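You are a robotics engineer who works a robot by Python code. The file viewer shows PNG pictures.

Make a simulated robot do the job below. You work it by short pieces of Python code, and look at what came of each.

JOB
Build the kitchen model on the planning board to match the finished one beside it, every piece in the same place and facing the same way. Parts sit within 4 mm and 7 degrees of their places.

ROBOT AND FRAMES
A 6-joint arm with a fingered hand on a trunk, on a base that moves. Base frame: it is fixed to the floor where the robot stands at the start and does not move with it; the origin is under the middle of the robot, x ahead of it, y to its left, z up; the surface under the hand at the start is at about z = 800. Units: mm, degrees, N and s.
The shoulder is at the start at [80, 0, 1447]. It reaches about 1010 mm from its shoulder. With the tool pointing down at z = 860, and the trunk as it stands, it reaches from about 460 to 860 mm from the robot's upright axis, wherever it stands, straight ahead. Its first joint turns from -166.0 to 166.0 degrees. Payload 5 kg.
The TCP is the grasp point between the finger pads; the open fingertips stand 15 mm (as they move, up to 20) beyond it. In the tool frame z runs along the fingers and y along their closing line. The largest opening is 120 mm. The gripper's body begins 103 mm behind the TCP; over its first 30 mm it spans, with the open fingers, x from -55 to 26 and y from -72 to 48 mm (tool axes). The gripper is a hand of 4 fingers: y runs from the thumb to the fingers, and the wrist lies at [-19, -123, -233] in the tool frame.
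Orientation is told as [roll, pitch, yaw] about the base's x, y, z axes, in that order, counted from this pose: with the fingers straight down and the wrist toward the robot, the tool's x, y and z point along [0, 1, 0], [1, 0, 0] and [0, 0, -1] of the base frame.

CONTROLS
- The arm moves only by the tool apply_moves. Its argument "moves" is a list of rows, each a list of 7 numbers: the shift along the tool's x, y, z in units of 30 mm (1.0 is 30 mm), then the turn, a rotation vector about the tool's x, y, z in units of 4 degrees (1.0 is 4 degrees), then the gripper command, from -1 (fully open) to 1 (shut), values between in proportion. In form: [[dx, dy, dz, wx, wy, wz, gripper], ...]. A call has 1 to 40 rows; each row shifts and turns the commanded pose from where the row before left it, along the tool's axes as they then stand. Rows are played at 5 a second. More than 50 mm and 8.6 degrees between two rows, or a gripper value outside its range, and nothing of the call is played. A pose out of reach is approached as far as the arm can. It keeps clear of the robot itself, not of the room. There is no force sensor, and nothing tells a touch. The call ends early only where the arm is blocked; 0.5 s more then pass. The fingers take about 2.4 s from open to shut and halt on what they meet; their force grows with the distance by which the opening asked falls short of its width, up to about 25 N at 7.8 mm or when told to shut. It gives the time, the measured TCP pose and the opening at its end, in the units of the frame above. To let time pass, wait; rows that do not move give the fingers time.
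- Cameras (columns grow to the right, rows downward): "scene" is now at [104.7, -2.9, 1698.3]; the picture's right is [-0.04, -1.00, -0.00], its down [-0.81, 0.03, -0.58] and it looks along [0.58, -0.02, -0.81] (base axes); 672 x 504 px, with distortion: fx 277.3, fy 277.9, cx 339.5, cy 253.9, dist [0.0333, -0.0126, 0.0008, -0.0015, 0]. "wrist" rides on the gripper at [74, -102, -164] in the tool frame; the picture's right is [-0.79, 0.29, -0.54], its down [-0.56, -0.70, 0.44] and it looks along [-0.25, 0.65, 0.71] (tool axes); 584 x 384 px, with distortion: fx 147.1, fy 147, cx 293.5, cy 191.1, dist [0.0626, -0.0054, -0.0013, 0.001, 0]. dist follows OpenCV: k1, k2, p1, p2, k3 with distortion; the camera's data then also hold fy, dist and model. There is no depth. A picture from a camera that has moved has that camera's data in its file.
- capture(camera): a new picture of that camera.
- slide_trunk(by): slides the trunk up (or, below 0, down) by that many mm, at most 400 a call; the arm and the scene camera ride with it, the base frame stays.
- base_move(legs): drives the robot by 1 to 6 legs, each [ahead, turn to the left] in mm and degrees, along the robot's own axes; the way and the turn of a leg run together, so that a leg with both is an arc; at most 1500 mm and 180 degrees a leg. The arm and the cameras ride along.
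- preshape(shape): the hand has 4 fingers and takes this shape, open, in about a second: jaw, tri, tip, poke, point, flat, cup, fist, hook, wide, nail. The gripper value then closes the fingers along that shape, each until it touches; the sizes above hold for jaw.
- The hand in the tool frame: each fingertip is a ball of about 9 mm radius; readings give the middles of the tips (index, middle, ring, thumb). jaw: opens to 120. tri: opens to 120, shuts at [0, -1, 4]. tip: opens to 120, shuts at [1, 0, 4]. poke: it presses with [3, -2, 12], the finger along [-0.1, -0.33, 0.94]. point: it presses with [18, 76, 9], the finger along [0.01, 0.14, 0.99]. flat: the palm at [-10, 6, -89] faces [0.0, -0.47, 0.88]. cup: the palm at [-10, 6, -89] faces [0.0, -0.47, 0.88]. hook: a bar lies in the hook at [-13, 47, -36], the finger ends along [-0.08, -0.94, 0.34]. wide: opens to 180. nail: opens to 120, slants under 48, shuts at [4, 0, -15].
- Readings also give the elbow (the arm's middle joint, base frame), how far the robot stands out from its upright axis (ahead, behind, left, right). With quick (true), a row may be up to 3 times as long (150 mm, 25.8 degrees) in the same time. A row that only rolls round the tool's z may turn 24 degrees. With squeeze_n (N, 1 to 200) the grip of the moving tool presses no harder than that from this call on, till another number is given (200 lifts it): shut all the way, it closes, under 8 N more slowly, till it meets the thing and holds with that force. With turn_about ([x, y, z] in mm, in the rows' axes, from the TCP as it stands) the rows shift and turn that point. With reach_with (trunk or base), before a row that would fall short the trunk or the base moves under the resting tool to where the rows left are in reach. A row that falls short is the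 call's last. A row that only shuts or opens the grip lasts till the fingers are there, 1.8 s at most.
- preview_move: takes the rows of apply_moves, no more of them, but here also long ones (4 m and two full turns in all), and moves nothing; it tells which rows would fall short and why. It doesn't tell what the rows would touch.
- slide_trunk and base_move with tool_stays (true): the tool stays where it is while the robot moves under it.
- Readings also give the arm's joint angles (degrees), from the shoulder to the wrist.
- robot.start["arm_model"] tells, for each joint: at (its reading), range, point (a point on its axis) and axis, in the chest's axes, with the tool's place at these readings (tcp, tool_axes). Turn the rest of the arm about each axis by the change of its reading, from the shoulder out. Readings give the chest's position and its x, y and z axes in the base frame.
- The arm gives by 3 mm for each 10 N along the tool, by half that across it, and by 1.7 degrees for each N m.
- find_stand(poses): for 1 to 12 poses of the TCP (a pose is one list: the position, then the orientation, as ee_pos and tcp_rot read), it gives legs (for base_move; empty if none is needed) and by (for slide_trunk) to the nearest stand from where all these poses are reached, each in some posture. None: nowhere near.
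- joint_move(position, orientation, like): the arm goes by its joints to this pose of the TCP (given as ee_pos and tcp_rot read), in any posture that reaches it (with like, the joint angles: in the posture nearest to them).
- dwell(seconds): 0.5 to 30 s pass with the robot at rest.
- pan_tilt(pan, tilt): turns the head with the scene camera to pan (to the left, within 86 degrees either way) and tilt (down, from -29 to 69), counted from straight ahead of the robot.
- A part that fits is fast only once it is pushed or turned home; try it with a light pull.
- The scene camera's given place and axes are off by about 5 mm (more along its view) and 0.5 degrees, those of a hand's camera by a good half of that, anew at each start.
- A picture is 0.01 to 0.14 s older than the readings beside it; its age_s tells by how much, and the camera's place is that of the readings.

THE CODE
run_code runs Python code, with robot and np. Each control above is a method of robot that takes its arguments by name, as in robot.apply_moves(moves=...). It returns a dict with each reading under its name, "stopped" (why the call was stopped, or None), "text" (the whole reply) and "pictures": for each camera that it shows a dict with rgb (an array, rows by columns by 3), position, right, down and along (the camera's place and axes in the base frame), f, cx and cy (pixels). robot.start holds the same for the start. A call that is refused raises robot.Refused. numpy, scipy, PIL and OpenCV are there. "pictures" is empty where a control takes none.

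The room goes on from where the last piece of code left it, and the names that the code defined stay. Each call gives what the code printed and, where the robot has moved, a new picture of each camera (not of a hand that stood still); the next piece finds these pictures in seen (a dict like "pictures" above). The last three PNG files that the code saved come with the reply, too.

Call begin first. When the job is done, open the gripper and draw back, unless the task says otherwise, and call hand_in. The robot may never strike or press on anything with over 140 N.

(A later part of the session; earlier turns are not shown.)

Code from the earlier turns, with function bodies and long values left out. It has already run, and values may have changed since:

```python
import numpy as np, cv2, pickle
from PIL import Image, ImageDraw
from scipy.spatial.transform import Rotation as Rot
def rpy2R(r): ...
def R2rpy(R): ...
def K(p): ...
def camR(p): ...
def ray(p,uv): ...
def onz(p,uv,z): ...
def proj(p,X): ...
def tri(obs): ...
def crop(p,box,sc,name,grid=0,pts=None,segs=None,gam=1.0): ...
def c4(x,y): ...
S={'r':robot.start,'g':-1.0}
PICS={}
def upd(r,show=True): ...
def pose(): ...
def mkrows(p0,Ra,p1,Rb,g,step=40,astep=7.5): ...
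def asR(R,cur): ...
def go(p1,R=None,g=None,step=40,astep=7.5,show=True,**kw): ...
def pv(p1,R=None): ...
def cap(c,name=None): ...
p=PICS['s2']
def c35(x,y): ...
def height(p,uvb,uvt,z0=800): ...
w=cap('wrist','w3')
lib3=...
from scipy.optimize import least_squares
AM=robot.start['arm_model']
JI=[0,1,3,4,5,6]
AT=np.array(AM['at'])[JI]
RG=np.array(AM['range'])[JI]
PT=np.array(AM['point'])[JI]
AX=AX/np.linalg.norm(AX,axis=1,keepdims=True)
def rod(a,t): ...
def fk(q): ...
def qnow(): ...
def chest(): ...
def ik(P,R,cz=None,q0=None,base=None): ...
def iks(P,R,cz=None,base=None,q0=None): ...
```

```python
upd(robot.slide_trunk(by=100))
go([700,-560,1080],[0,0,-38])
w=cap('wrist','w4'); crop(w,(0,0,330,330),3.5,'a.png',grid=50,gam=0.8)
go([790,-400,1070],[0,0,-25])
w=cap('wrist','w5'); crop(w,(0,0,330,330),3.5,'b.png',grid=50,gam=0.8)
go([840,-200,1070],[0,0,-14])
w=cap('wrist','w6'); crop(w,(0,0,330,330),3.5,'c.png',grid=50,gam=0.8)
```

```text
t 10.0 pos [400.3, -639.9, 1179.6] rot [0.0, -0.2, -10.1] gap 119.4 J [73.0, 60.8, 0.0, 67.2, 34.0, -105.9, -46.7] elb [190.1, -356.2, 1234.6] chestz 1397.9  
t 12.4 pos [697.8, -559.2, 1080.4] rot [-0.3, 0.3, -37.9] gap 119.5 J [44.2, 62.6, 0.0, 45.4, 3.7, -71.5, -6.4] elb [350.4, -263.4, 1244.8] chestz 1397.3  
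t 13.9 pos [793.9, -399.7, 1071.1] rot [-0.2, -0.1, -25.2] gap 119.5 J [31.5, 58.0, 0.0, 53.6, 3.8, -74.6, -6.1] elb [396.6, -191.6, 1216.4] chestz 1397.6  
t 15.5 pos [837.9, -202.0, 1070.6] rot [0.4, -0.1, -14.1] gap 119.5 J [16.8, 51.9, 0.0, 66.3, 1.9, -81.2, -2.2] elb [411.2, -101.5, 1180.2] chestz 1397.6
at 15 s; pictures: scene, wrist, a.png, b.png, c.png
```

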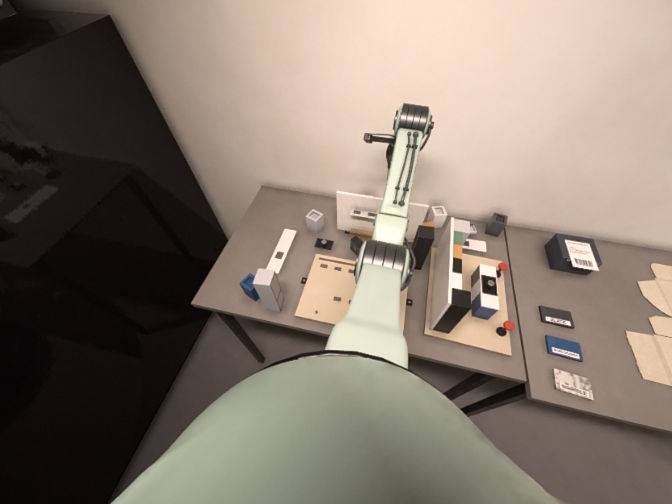

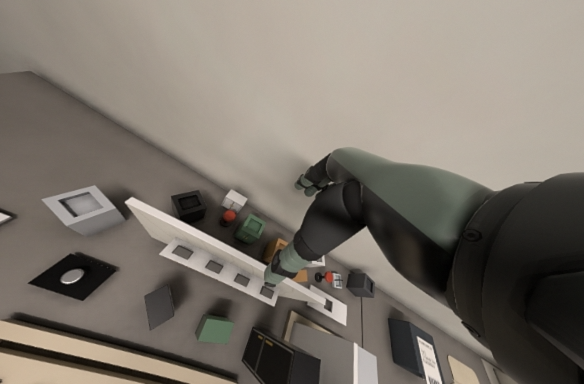

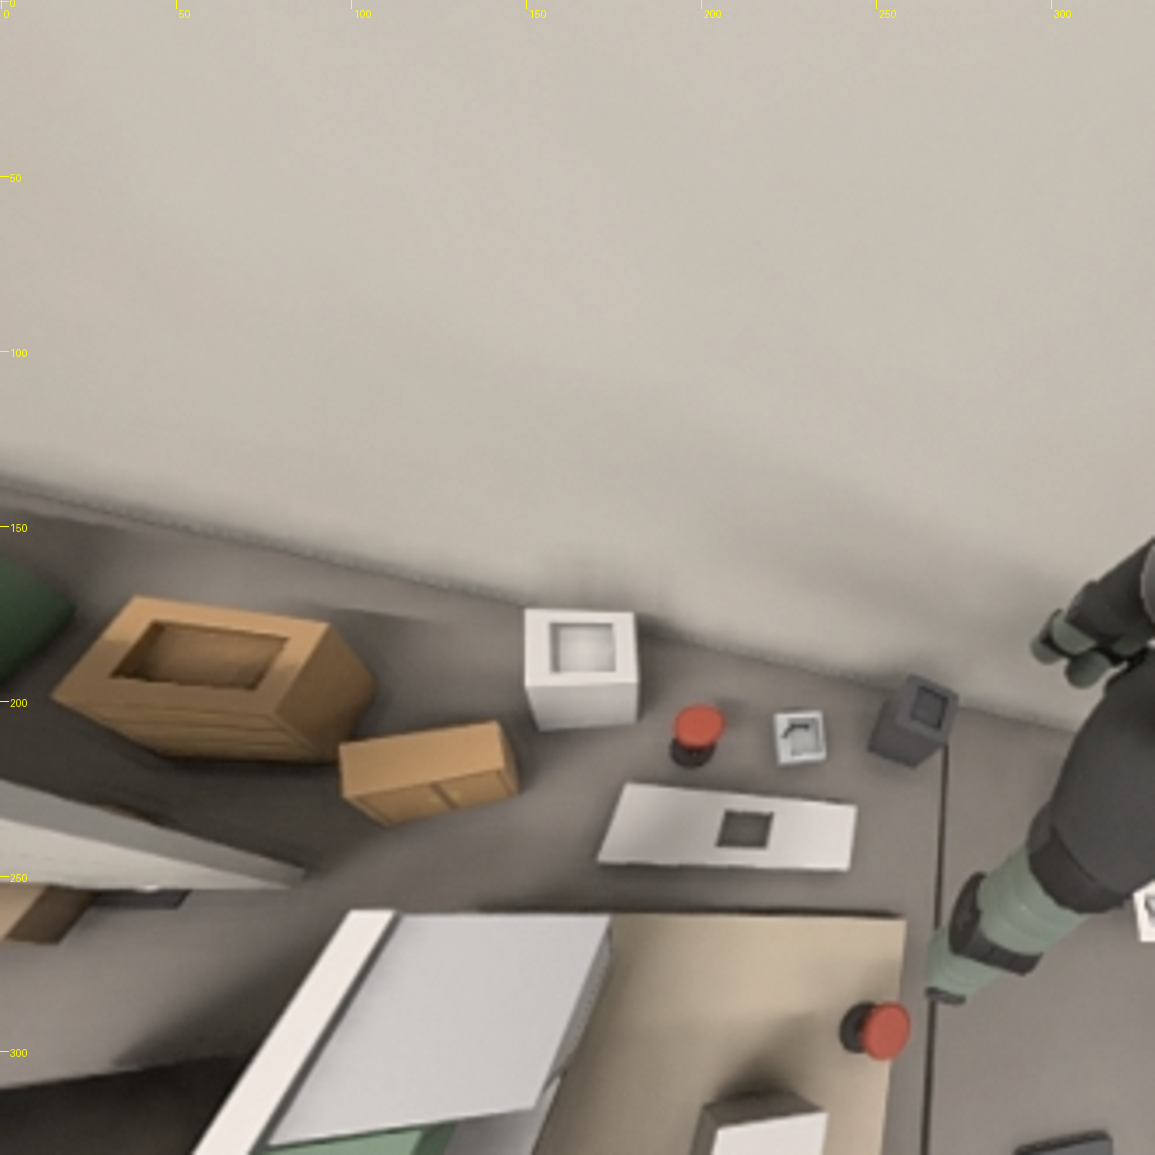

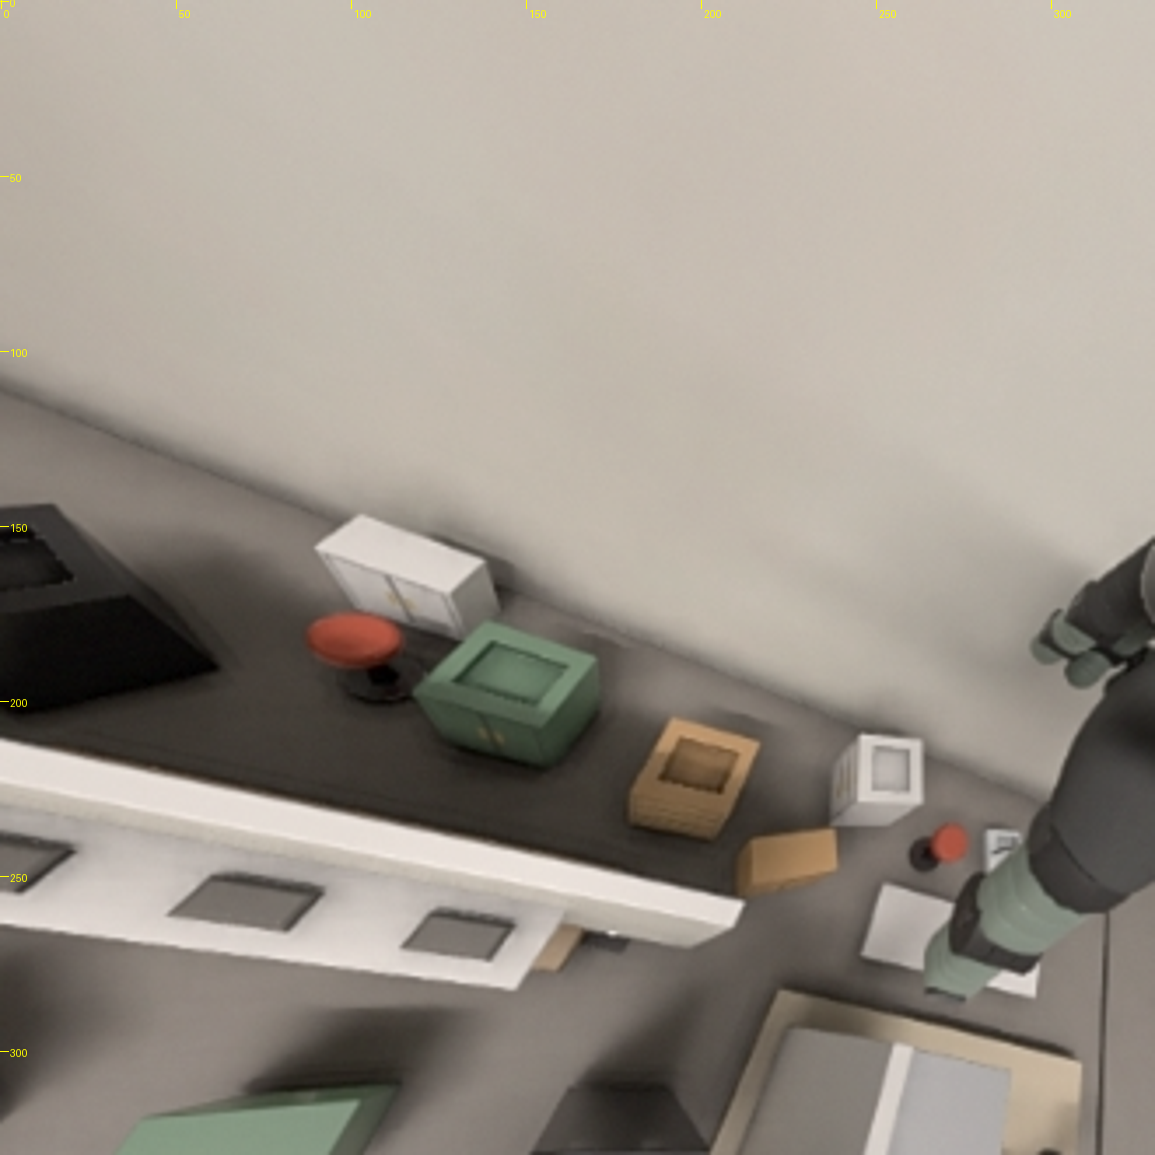

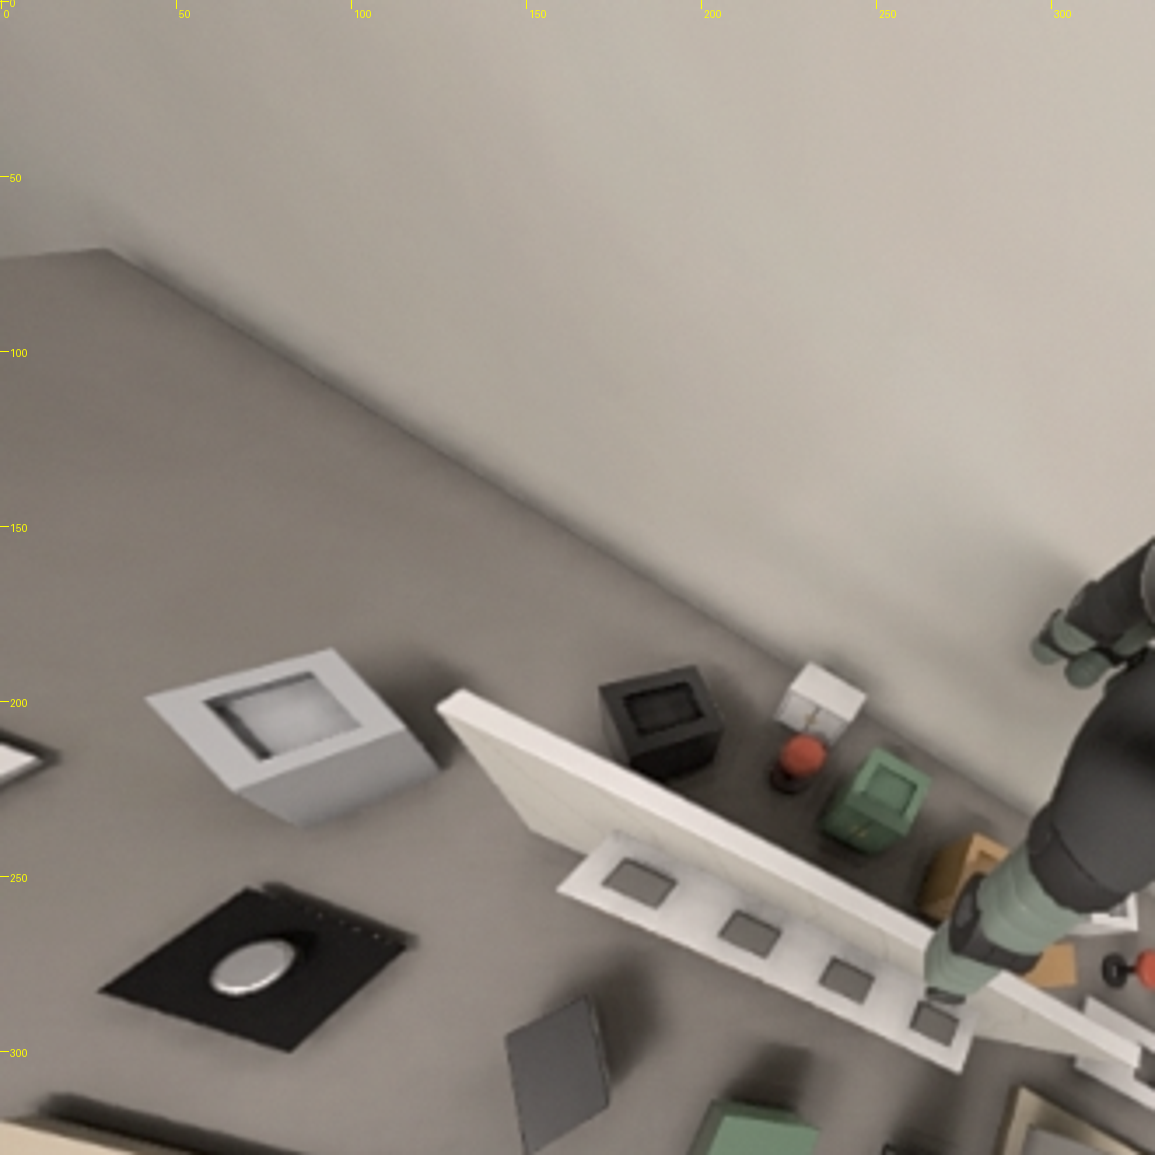

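```python
for P,R in [([700,-150,1070],[0,0,-14]),([600,-130,950],[0,0,-14]),([620,-60,880],[0,0,-14]),([540,-150,880],[0,0,-14]),([520,-60,880],[0,0,-14]),([600,-100,900],[0,0,25]),([600,0,900],[0,0,-50])]:
    iks(P,R)
go([680,-150,1070],[0,0,-14]); robot.dwell(seconds=0.5); upd(robot.dwell(seconds=0.5))
w=cap('wrist','w7'); crop(w,(0,54,330,384),3.5,'a.png',grid=50,gam=0.8)
go([600,-130,950],[0,0,-14]);upd(robot.dwell(seconds=0.5))
w=cap('wrist','w8'); crop(w,(0,54,330,384),3.5,'b.png',grid=50,gam=0.8)
go([630,-100,860],[0,0,-14]);upd(robot.dwell(seconds=0.5))
w=cap('wrist','w9'); crop(w,(0,54,330,384),3.5,'c.png',grid=50,gam=0.8)
```

```text
[ 700 -150 1070] [  0.   0. -14.] cz None q [  16.   33.  104.    1. -100.   -1.] err 0.0 elbow [ 327.  -69. 1079.] wrist [ 576. -139. 1303.]
[ 600 -130  950] [  0.   0. -14.] cz None q [ 17.  12. 116.   2. -91.  -2.] err 0.0 elbow [ 195.  -34. 1007.] wrist [ 476. -119. 1183.]
[620 -60 880] [  0.   0. -14.] cz None q [  7.   8. 108.  -4. -79.   7.] err 0.0 elbow [ 175.  -11. 1000.] wrist [ 496.  -49. 1113.]
[ 540 -150  880] [  0.   0. -14.] cz None q [ 23.   1. 117.   5. -81.  -8.] err 0.0 elbow [121. -17. 991.] wrist [ 416. -139. 1113.]
[520 -60 880] [  0.   0. -14.] cz None q [  9.  -5. 123.  -3. -81.   5.] err 0.0 elbow [ 81.   0. 989.] wrist [ 396.  -49. 1113.]
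[ 600 -100  900] [ 0.  0. 25.] cz None q [ 22.  13. 104.  26. -90. -41.] err 0.0 elbow [ 201.  -49. 1010.] wrist [ 497. -170. 1133.]
[600   0 900] [  0.   0. -50.] cz None q [-11.  11. 107. -32. -97.  51.] err 0.0 elbow [ 194.   22. 1005.] wrist [ 506.   82. 1133.]
t 16.9 pos [680.9, -149.0, 1069.5] rot [0.2, -0.3, -14.0] gap 119.5 J [16.4, 31.1, 0.0, 108.2, 1.6, -101.9, -1.5] elb [309.6, -71.9, 1068.7] chestz 1397.6  
t 17.9 pos [681.1, -149.1, 1069.5] rot [0.2, 0.0, -13.9] gap 119.5 J [16.4, 31.3, 0.0, 107.9, 1.7, -102.3, -1.5] elb [314.1, -70.7, 1067.4] chestz 1397.6  
t 19.1 pos [598.3, -130.0, 950.5] rot [-0.3, -0.2, -13.9] gap 119.5 J [16.7, 11.5, 0.0, 116.0, 1.4, -90.4, -2.4] elb [190.4, -32.7, 1007.0] chestz 1397.7  
t 19.6 pos [598.7, -129.9, 950.4] rot [-0.3, -0.1, -13.9] gap 119.5 J [16.6, 11.6, 0.0, 115.9, 1.4, -90.5, -2.4] elb [197.3, -37.9, 1008.6] chestz 1397.6  
t 20.5 pos [631.1, -100.8, 858.9] rot [0.3, 0.0, -13.9] gap 119.5 J [12.0, 9.6, 0.0, 102.1, -1.0, -74.7, 1.8] elb [184.4, -24.0, 1002.8] chestz 1397.6  
t 21.0 pos [630.6, -101.1, 859.0] rot [0.3, -0.1, -13.9] gap 119.5 J [12.1, 9.4, 0.0, 102.2, -0.9, -74.5, 1.8] elb [184.1, -25.3, 1004.3] chestz 1397.6
at 21 s; pictures: scene, wrist, a.png, b.png, c.png
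```

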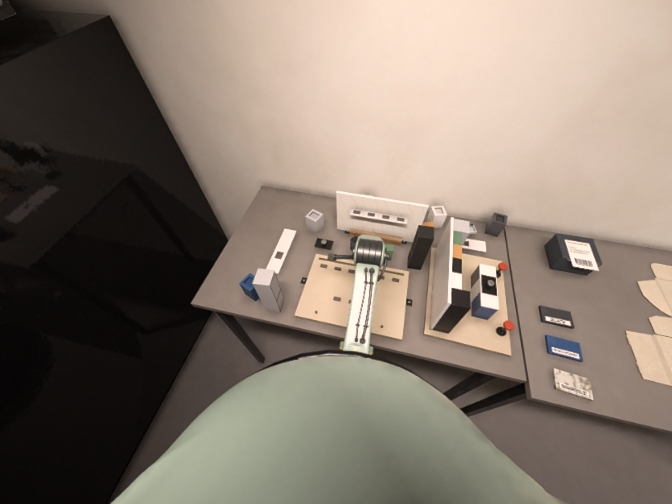

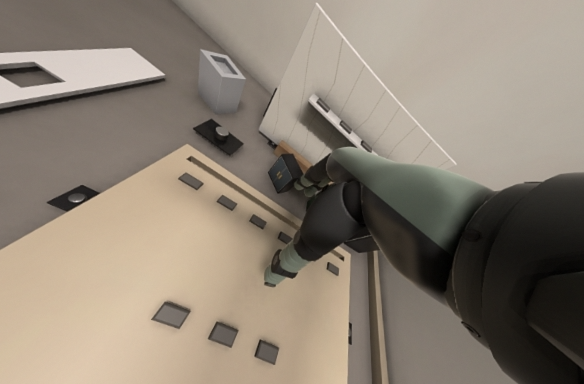

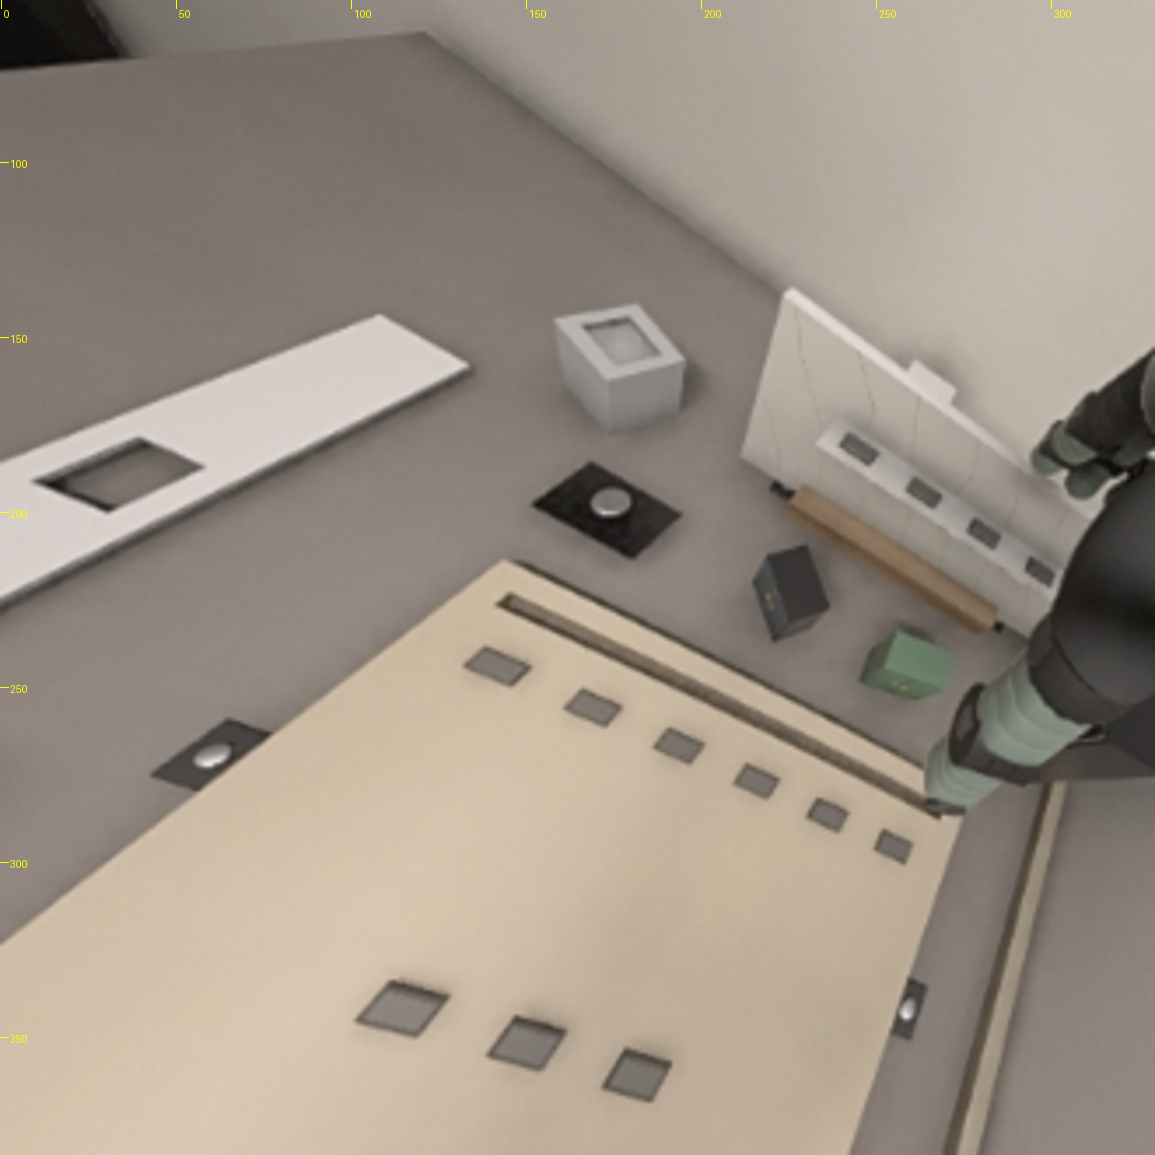

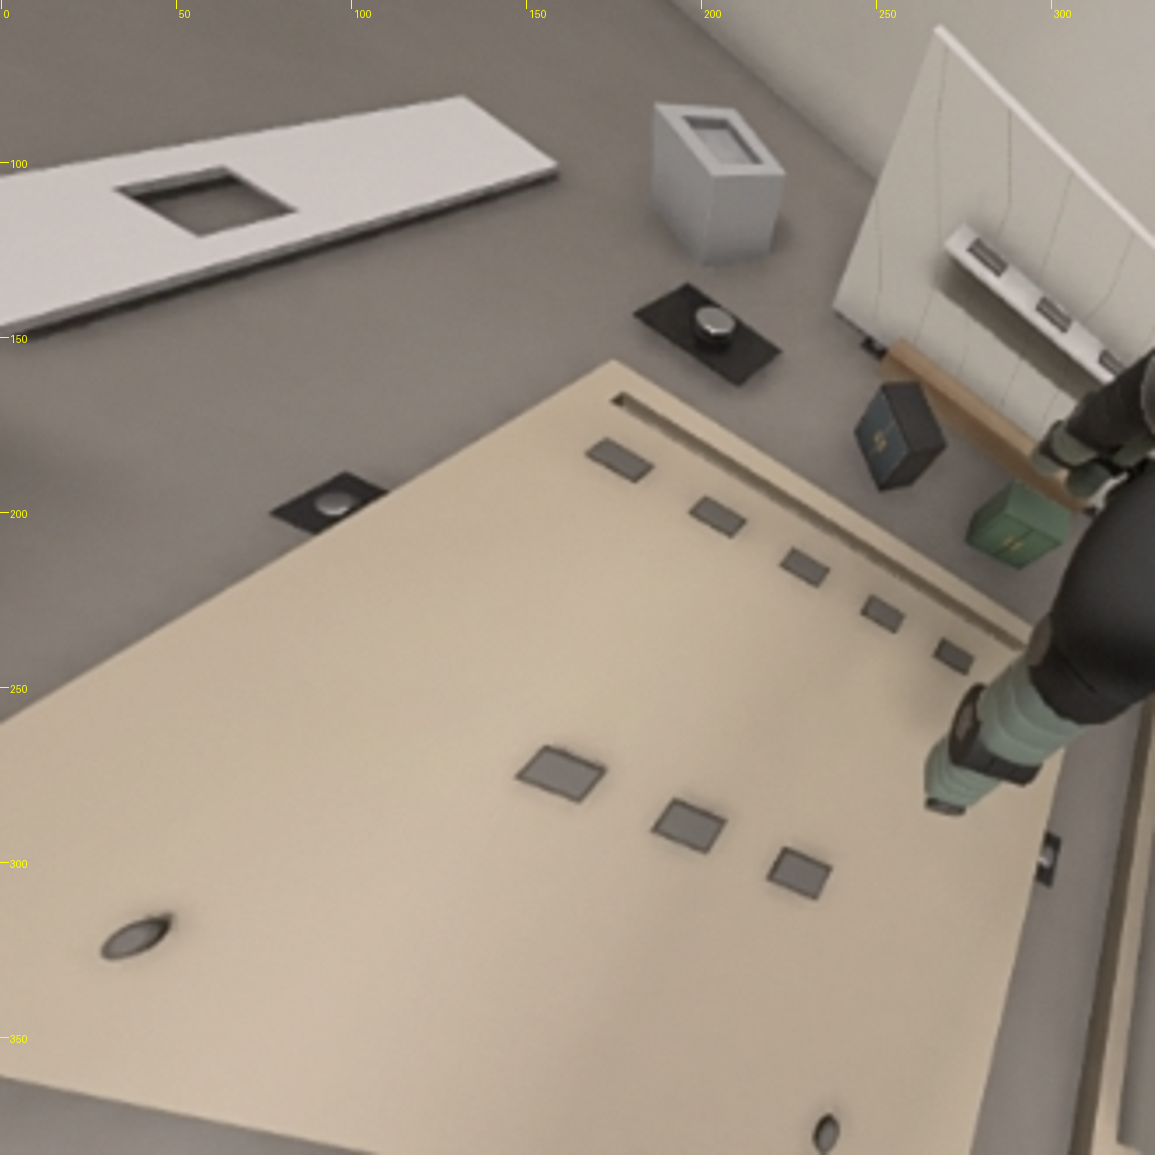

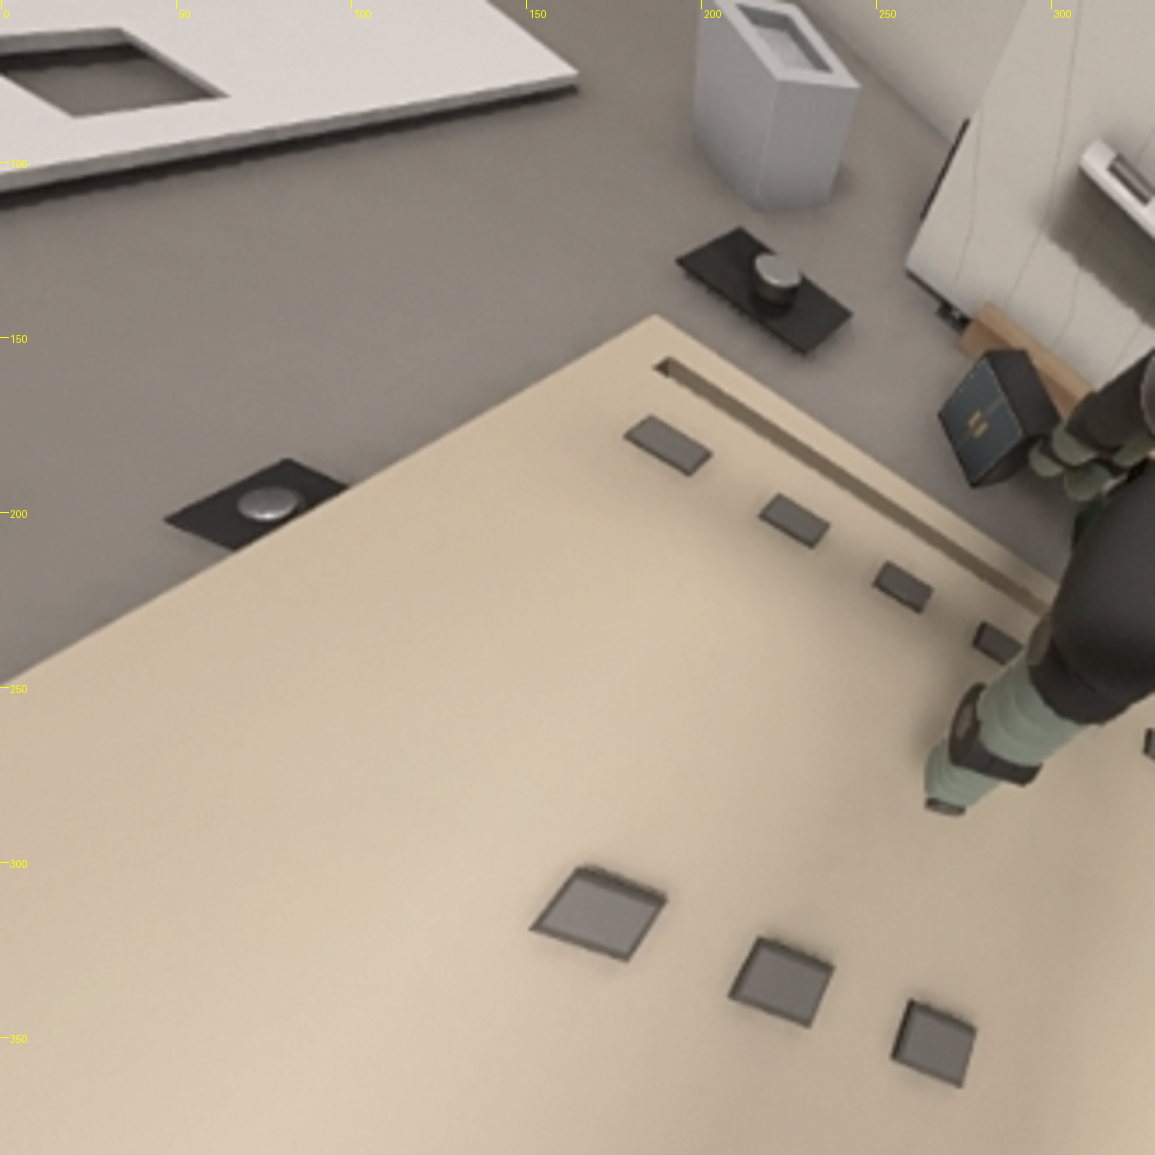

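```python
def snap(name,box=(0,54,330,384),sc=3.5,out=None,gam=0.8,dw=0.5):
    if dw: upd(robot.dwell(seconds=dw),False)
    w=cap('wrist',name)
    if out: crop(w,box,sc,out,grid=50 if sc<6 else 10,gam=gam)
    return w
go([520,-130,850],[0,0,-14]); snap('w10',(100,130,330,330),5,'a.png')
go([520,-90,880],[0,0,25]); snap('w11',out='b.png')
go([560,-20,900],[0,0,-50]); snap('w12',out='c.png')
```

```text
t 22.2 pos [519.0, -130.9, 851.4] rot [-0.2, -0.1, -13.8] gap 119.5 J [20.4, -4.2, 0.0, 116.8, 3.8, -75.7, -6.4] elb [86.6, -4.7, 989.5] chestz 1397.6  
t 24.4 pos [520.4, -87.9, 879.7] rot [-0.1, 0.3, 24.9] gap 119.5 J [25.0, 2.1, 0.0, 115.1, 27.2, -91.3, -43.0] elb [131.1, -24.4, 993.0] chestz 1397.6  
t 27.3 pos [561.2, -20.9, 901.4] rot [0.1, -0.3, -50.3] gap 119.5 J [-9.1, 5.4, 0.0, 114.7, -31.7, -97.4, 48.8] elb [158.0, 15.9, 997.1] chestz 1397.6
at 28 s; pictures: scene, wrist, a.png, b.png, c.png
```

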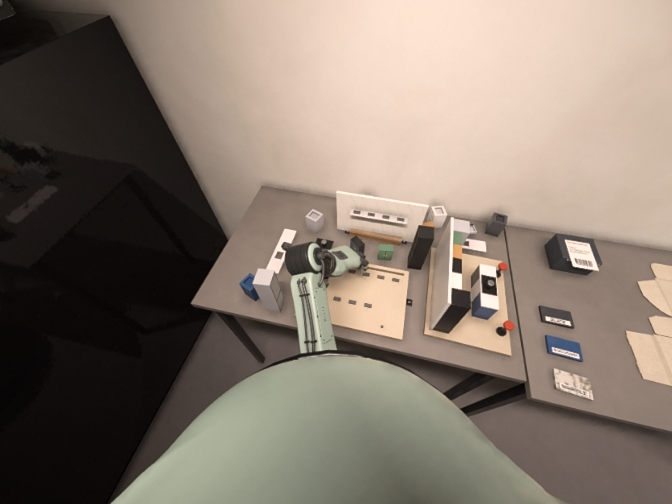

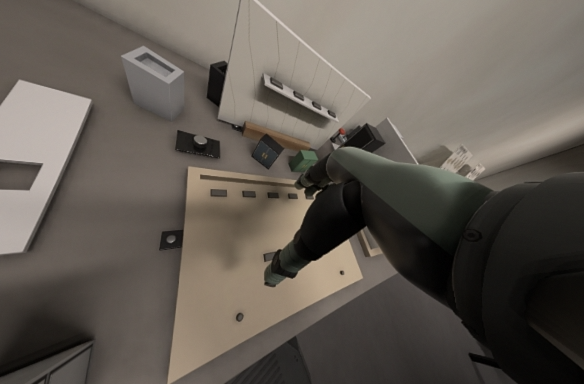

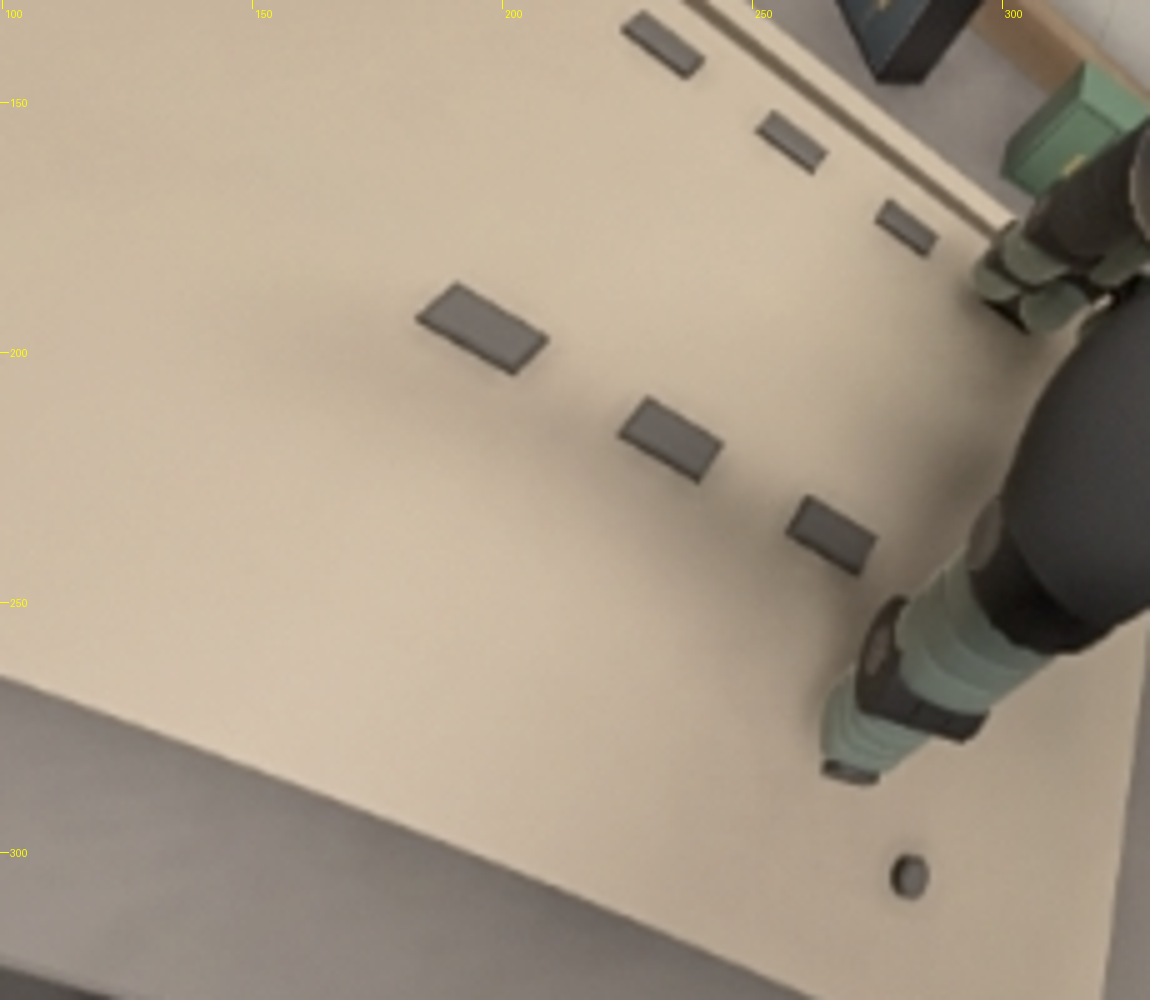

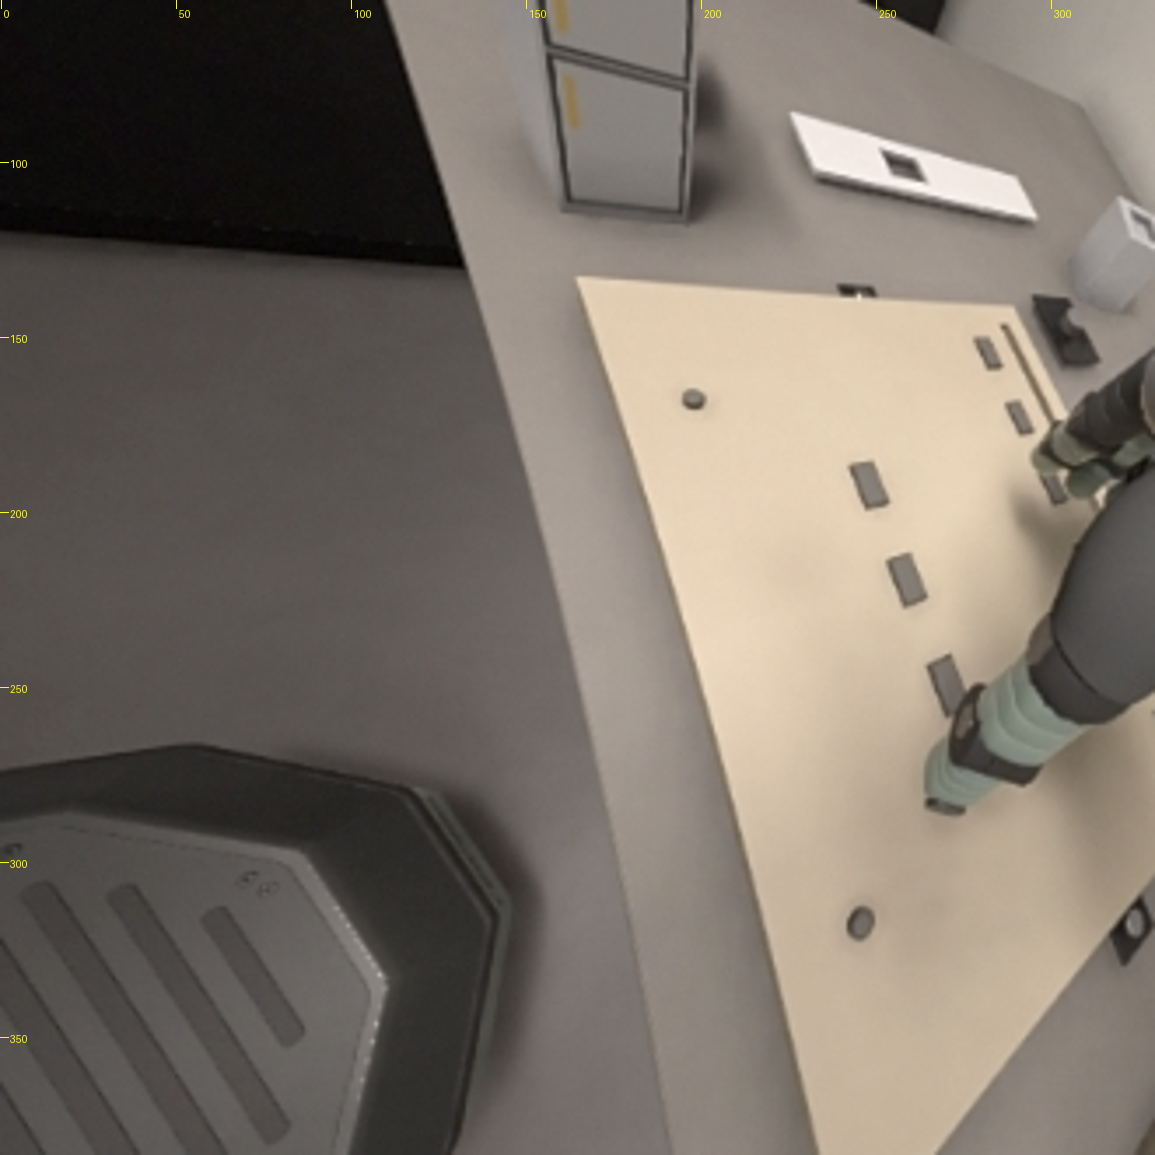

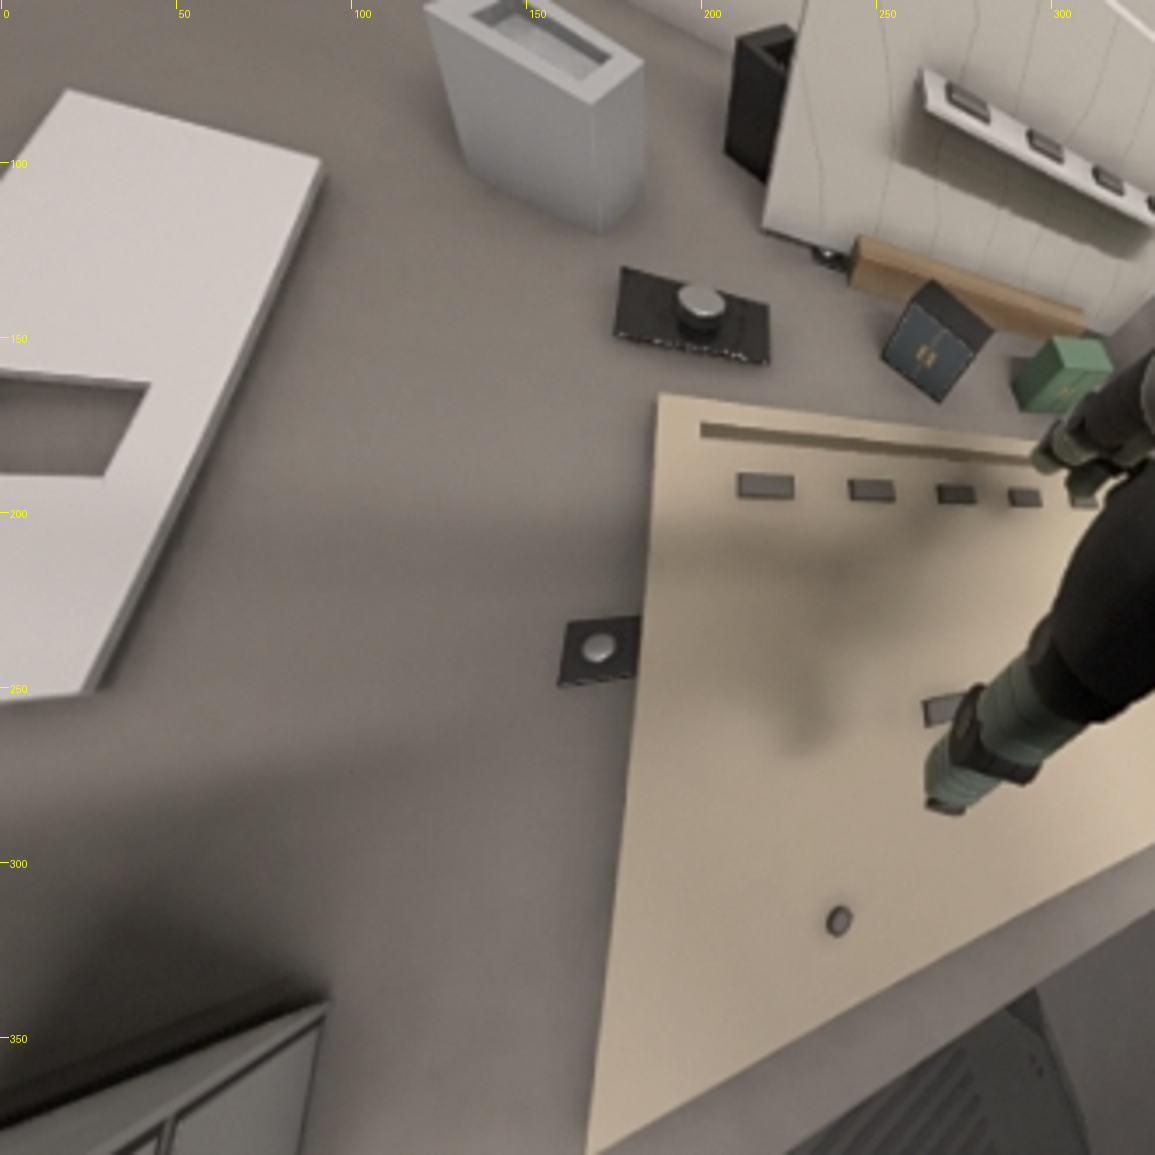

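```python
lib4=r'''
TH=-14.3
def Rz(a): return rod([0,0,1],np.radians(a))
def W(u,v,z=0): return Rz(TH)@np.array([u,v,z],float)
def T(X): return np.array(X,float)@Rz(TH)
def ortho(p,u0,u1,v0,v1,z,res=0.5,interp=cv2.INTER_CUBIC):
    us=np.arange(u1,u0,-res);vs=np.arange(v1,v0,-res)
    V,U=np.meshgrid(vs,us)
    X=np.c_[U.ravel(),V.ravel(),np.full(U.size,z)]@Rz(TH).T
    uv=proj(p,X).astype(np.float32)
    Xc=(X-np.array(p['position']))@camR(p).T
    uv[(Xc[:,2]<1)|(np.hypot(Xc[:,0],Xc[:,1])>2.6*Xc[:,2])]=-100
    return cv2.remap(p['rgb'],uv[:,0].reshape(U.shape),uv[:,1].reshape(U.shape),interp),U,V
def orthoim(p,u0,u1,v0,v1,z,res=0.5,grid=20,gam=0.8,segs=None):
    a,_,_=ortho(p,u0,u1,v0,v1,z,res); a=(255*(a/255.)**gam).astype(np.uint8)
    im=Image.fromarray(a);d=ImageDraw.Draw(im)
    for u in range(int(np.ceil(u0/grid))*grid,int(u1),grid):
        y=(u1-u)/res; d.line([(0,y),(8,y)],fill=(255,255,0)); d.text((10,y-5),str(u),fill=(255,255,0))
    for v in range(int(np.ceil(v0/grid))*grid,int(v1),grid):
        x=(v1-v)/res; d.line([(x,0),(x,8)],fill=(255,255,0)); d.text((x+2,8),str(v),fill=(255,255,0))
    if segs is not None:
        for a_,b_ in segs:
            a_=T(a_);b_=T(b_); d.line([((v1-a_[1])/res,(u1-a_[0])/res),((v1-b_[1])/res,(u1-b_[0])/res)],fill=(255,0,0))
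    return im
def tile(ims,n,name):
    w=max(i.width for i in ims);h=max(i.height for i in ims)
    o=Image.new('RGB',(w*n,h*(-(-len(ims)//n))))
    for k,i in enumerate(ims): o.paste(i,((k%n)*w,(k//n)*h))
    o.save(name)
'''
open('lib4.py','w').write(lib4); exec(lib4)
tile([orthoim(PICS[n],400,720,-130,270,810,0.7) for n in ['w7','w8','w9','w10','w11','w12']],3,'a.png')
```

```text
at 28 s; pictures: a.png
```

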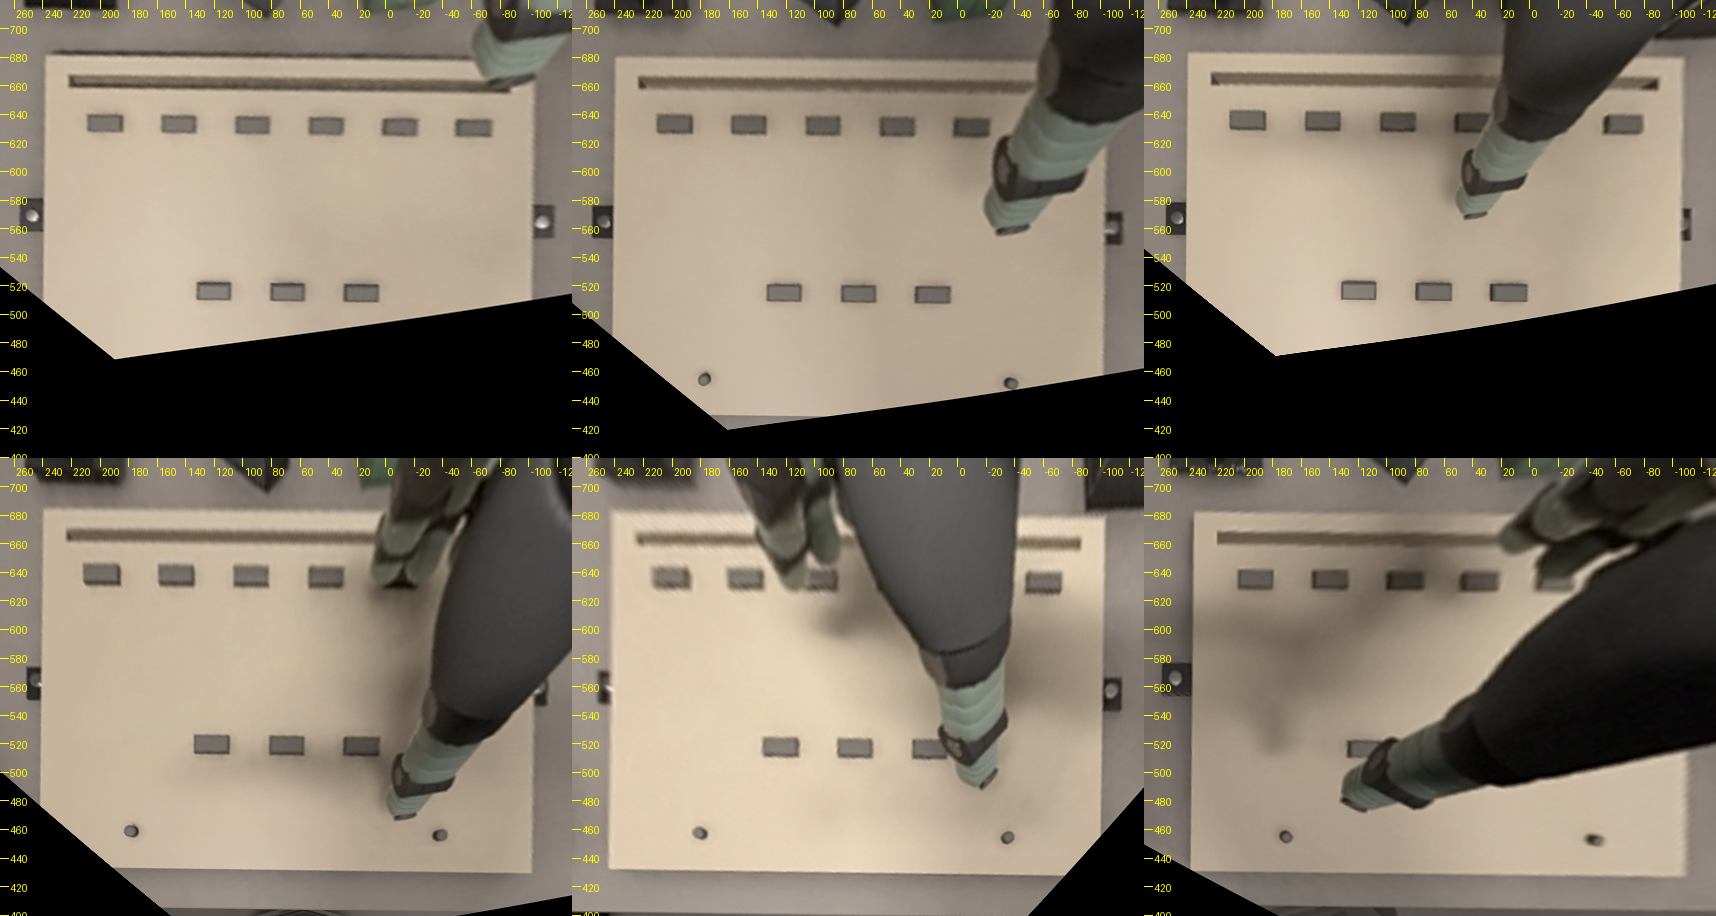

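```python
from scipy import ndimage as ndi
def blob(p,u,v,z,hu,hv,amin,amax):
    a,U,V=ortho(p,u-hu,u+hu,v-hv,v+hv,z,0.25)
    g=a[...,0].astype(float)
    if (a.sum(2)==0).any(): return None
    bg=np.percentile(g,75); fg=np.percentile(g,3)
    if bg-fg<40: return None
    m=g<(bg+fg)/2
    l,n=ndi.label(m)
    best=None
    for k in range(1,n+1):
        mk=ndi.binary_fill_holes(l==k); A=mk.sum()/16
        if amin<A<amax and not(mk[0].any() or mk[-1].any() or mk[:,0].any() or mk[:,-1].any()):
            best=(U[mk].mean(),V[mk].mean(),A,np.sqrt(12*U[mk].var()),np.sqrt(12*V[mk].var()))
    return best
ST0={f'b{i}':(633,197-52*i) for i in range(6)}
ST0.update({f'i{i}':(516,121-52*i) for i in range(3)})
ST0.update({'s0':(456,178),'s1':(453,-36)})
OBS=[]
for n in ['w0','w7','w8','w9','w10','w11','w12']:
    p=PICS[n]
    for k,(u,v) in ST0.items():
        b=blob(p,u,v,812,15,22,200,450) if k[0]!='s' else blob(p,u,v,812,13,13,30,110)
        if b: OBS.append((n,k,proj(p,W(b[0],b[1],812)))); print(n,k,np.round(b,1))
```

```text
w0 b0 [633.1 199.5 364.1  13.7  26.4]
w0 b1 [632.4 148.3 355.8  13.5  25.9]
w0 b2 [631.8  96.4 332.5  12.9  25.4]
w0 b3 [631.   45.5 328.4  13.   24.9]
w0 b4 [630.   -6.1 334.   13.3  24.8]
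w0 b5 [629.3 -57.5 332.5  13.6  24.1]
w0 i0 [516.  123.6 337.3  12.8  26. ]
w0 i1 [515.4  72.2 334.6  13.   25.4]
w0 i2 [514.7  20.8 331.1  13.   25.1]
w0 s0 [456.1 179.   75.8   7.3  10. ]
w0 s1 [453.5 -32.6  61.4   7.2   8.2]
w7 b0 [634.  196.1 325.1  12.7  25.3]
w7 b1 [633.3 144.7 320.1  12.8  24.7]
w7 b2 [632.6  93.4 314.6  12.8  24.3]
w7 b3 [632.   42.1 317.9  12.7  24.6]
w7 b4 [631.3  -9.1 323.5  12.8  24.8]
w7 b5 [630.6 -60.4 324.6  12.6  25.6]
w7 i0 [517.1 120.4 322.1  13.2  24.2]
w7 i1 [516.4  69.  321.9  13.1  24.3]
w7 i2 [515.7  17.9 322.4  13.   24.6]
w8 b0 [632.7 197.6 349.7  13.7  25.3]
w8 b1 [632.2 146.1 344.4  13.6  24.9]
w8 b2 [631.5  94.3 339.1  13.7  24.5]
w8 b3 [630.9  43.  340.   13.6  24.8]
w8 b4 [630.2  -8.5 341.4  13.5  25. ]
w8 i0 [515.5 121.5 318.   12.8  24.6]
w8 i1 [514.8  69.8 314.8  12.7  24.6]
w8 i2 [514.   18.4 319.5  12.6  25.2]
w9 b0 [635.  196.9 356.2  13.9  25.4]
w9 b1 [634.3 144.8 349.4  13.9  24.8]
w9 b2 [633.6  92.6 355.4  13.8  25.4]
w9 b3 [633.6  42.9 300.4  13.5  22.3]
w9 b5 [632.  -62.8 369.4  13.4  27.2]
w9 i0 [517.4 120.  336.1  13.6  24.5]
w9 i1 [516.5  68.2 337.4  13.2  25.2]
w9 i2 [515.8  16.3 343.7  13.   26. ]
w10 b0 [636.4 197.6 388.7  15.   25.7]
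w10 b1 [635.8 146.  380.2  15.1  24.9]
w10 b2 [635.2  94.4 366.6  15.1  24.2]
w10 b3 [634.4  42.  380.5  15.2  24.8]
w10 i0 [518.8 121.4 343.3  13.7  25. ]
w10 i1 [517.9  69.4 343.4  13.9  24.7]
w10 s0 [458.9 177.1  75.9   7.9   9.2]
w10 s1 [456.  -36.4  75.6   7.6   9.6]
w11 b0 [634.  199.  387.6  14.8  25.7]
w11 b1 [633.3 147.5 356.2  14.3  24.6]
w11 b2 [632.4  92.8 243.2  13.3  19.2]
w11 b5 [630.  -58.6 408.9  16.   25.4]
w11 i0 [516.8 123.2 349.8  13.7  25.4]
w11 i1 [516.   71.7 339.6  13.6  24.6]
w11 s0 [457.1 179.1  76.4   7.9   9.4]
w11 s1 [454.1 -34.   70.8   8.1   8.5]
w12 b0 [633.8 192.5 363.6  14.5  24.8]
w12 b1 [633.7 140.4 374.   14.3  25.9]
w12 b2 [633.7  88.7 376.1  13.8  27. ]
w12 b3 [632.7  39.8 389.6  13.3  28.6]
w12 s0 [455.7 171.7  68.4   7.9   8.4]
w12 s1 [453.4 -42.3  81.1   7.2  11. ]
at 28 s; pictures: none, as the robot has not moved
```

```python
def RT(roll,pitch,yaw):  # orientation in the table frame
    return Rz(TH)@rpy2R([roll,pitch,yaw])
VP=[('w13',W(560,20,930),RT(0,0,0)),('w14',W(560,20,930),RT(25,0,0)),('w15',W(600,0,930),RT(0,25,0)),('w16',W(590,-10,950),RT(-25,0,0)),('w17',W(660,10,960),RT(0,-20,0)),('w18',W(560,60,940),RT(0,10,55))]
for n,P,R in VP: iks(P,R)
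```

```text
[ 548. -119.  930.] [  0.   0. -14.] cz None q [ 17.   3. 123.   2. -89.  -2.] err 0.0 elbow [140. -19. 994.] wrist [ 424. -107. 1163.]
[ 548. -119.  930.] [ 25.   0. -14.] cz None q [ 32.   4. 117.  30. -88.  -1.] err 0.0 elbow [135. -35. 994.] wrist [ 400. -201. 1133.]
[ 581. -148.  930.] [  0.  25. -14.] cz None q [  19.   24.   98.    1. -111.   -4.] err 0.0 elbow [ 273.  -65. 1043.] wrist [ 564. -164. 1193.]
[ 569. -155.  950.] [-25.   0. -14.] cz None q [  7.   8. 118. -24. -89.  -9.] err 0.0 elbow [ 175.  -11. 1000.] wrist [ 470.  -47. 1169.]
[ 642. -153.  960.] [  0. -20. -14.] cz None q [ 19.   5. 115.   4. -64.  -4.] err 0.0 elbow [153. -24. 996.] wrist [ 448. -124. 1137.]
[557. -80. 940.] [-0. 10. 41.] cz None q [  19.   17.  109.   25. -110.  -48.] err 0.0 elbow [ 229.  -51. 1020.] wrist [ 509. -148. 1191.]
at 28 s; pictures: none, as the robot has not moved
```

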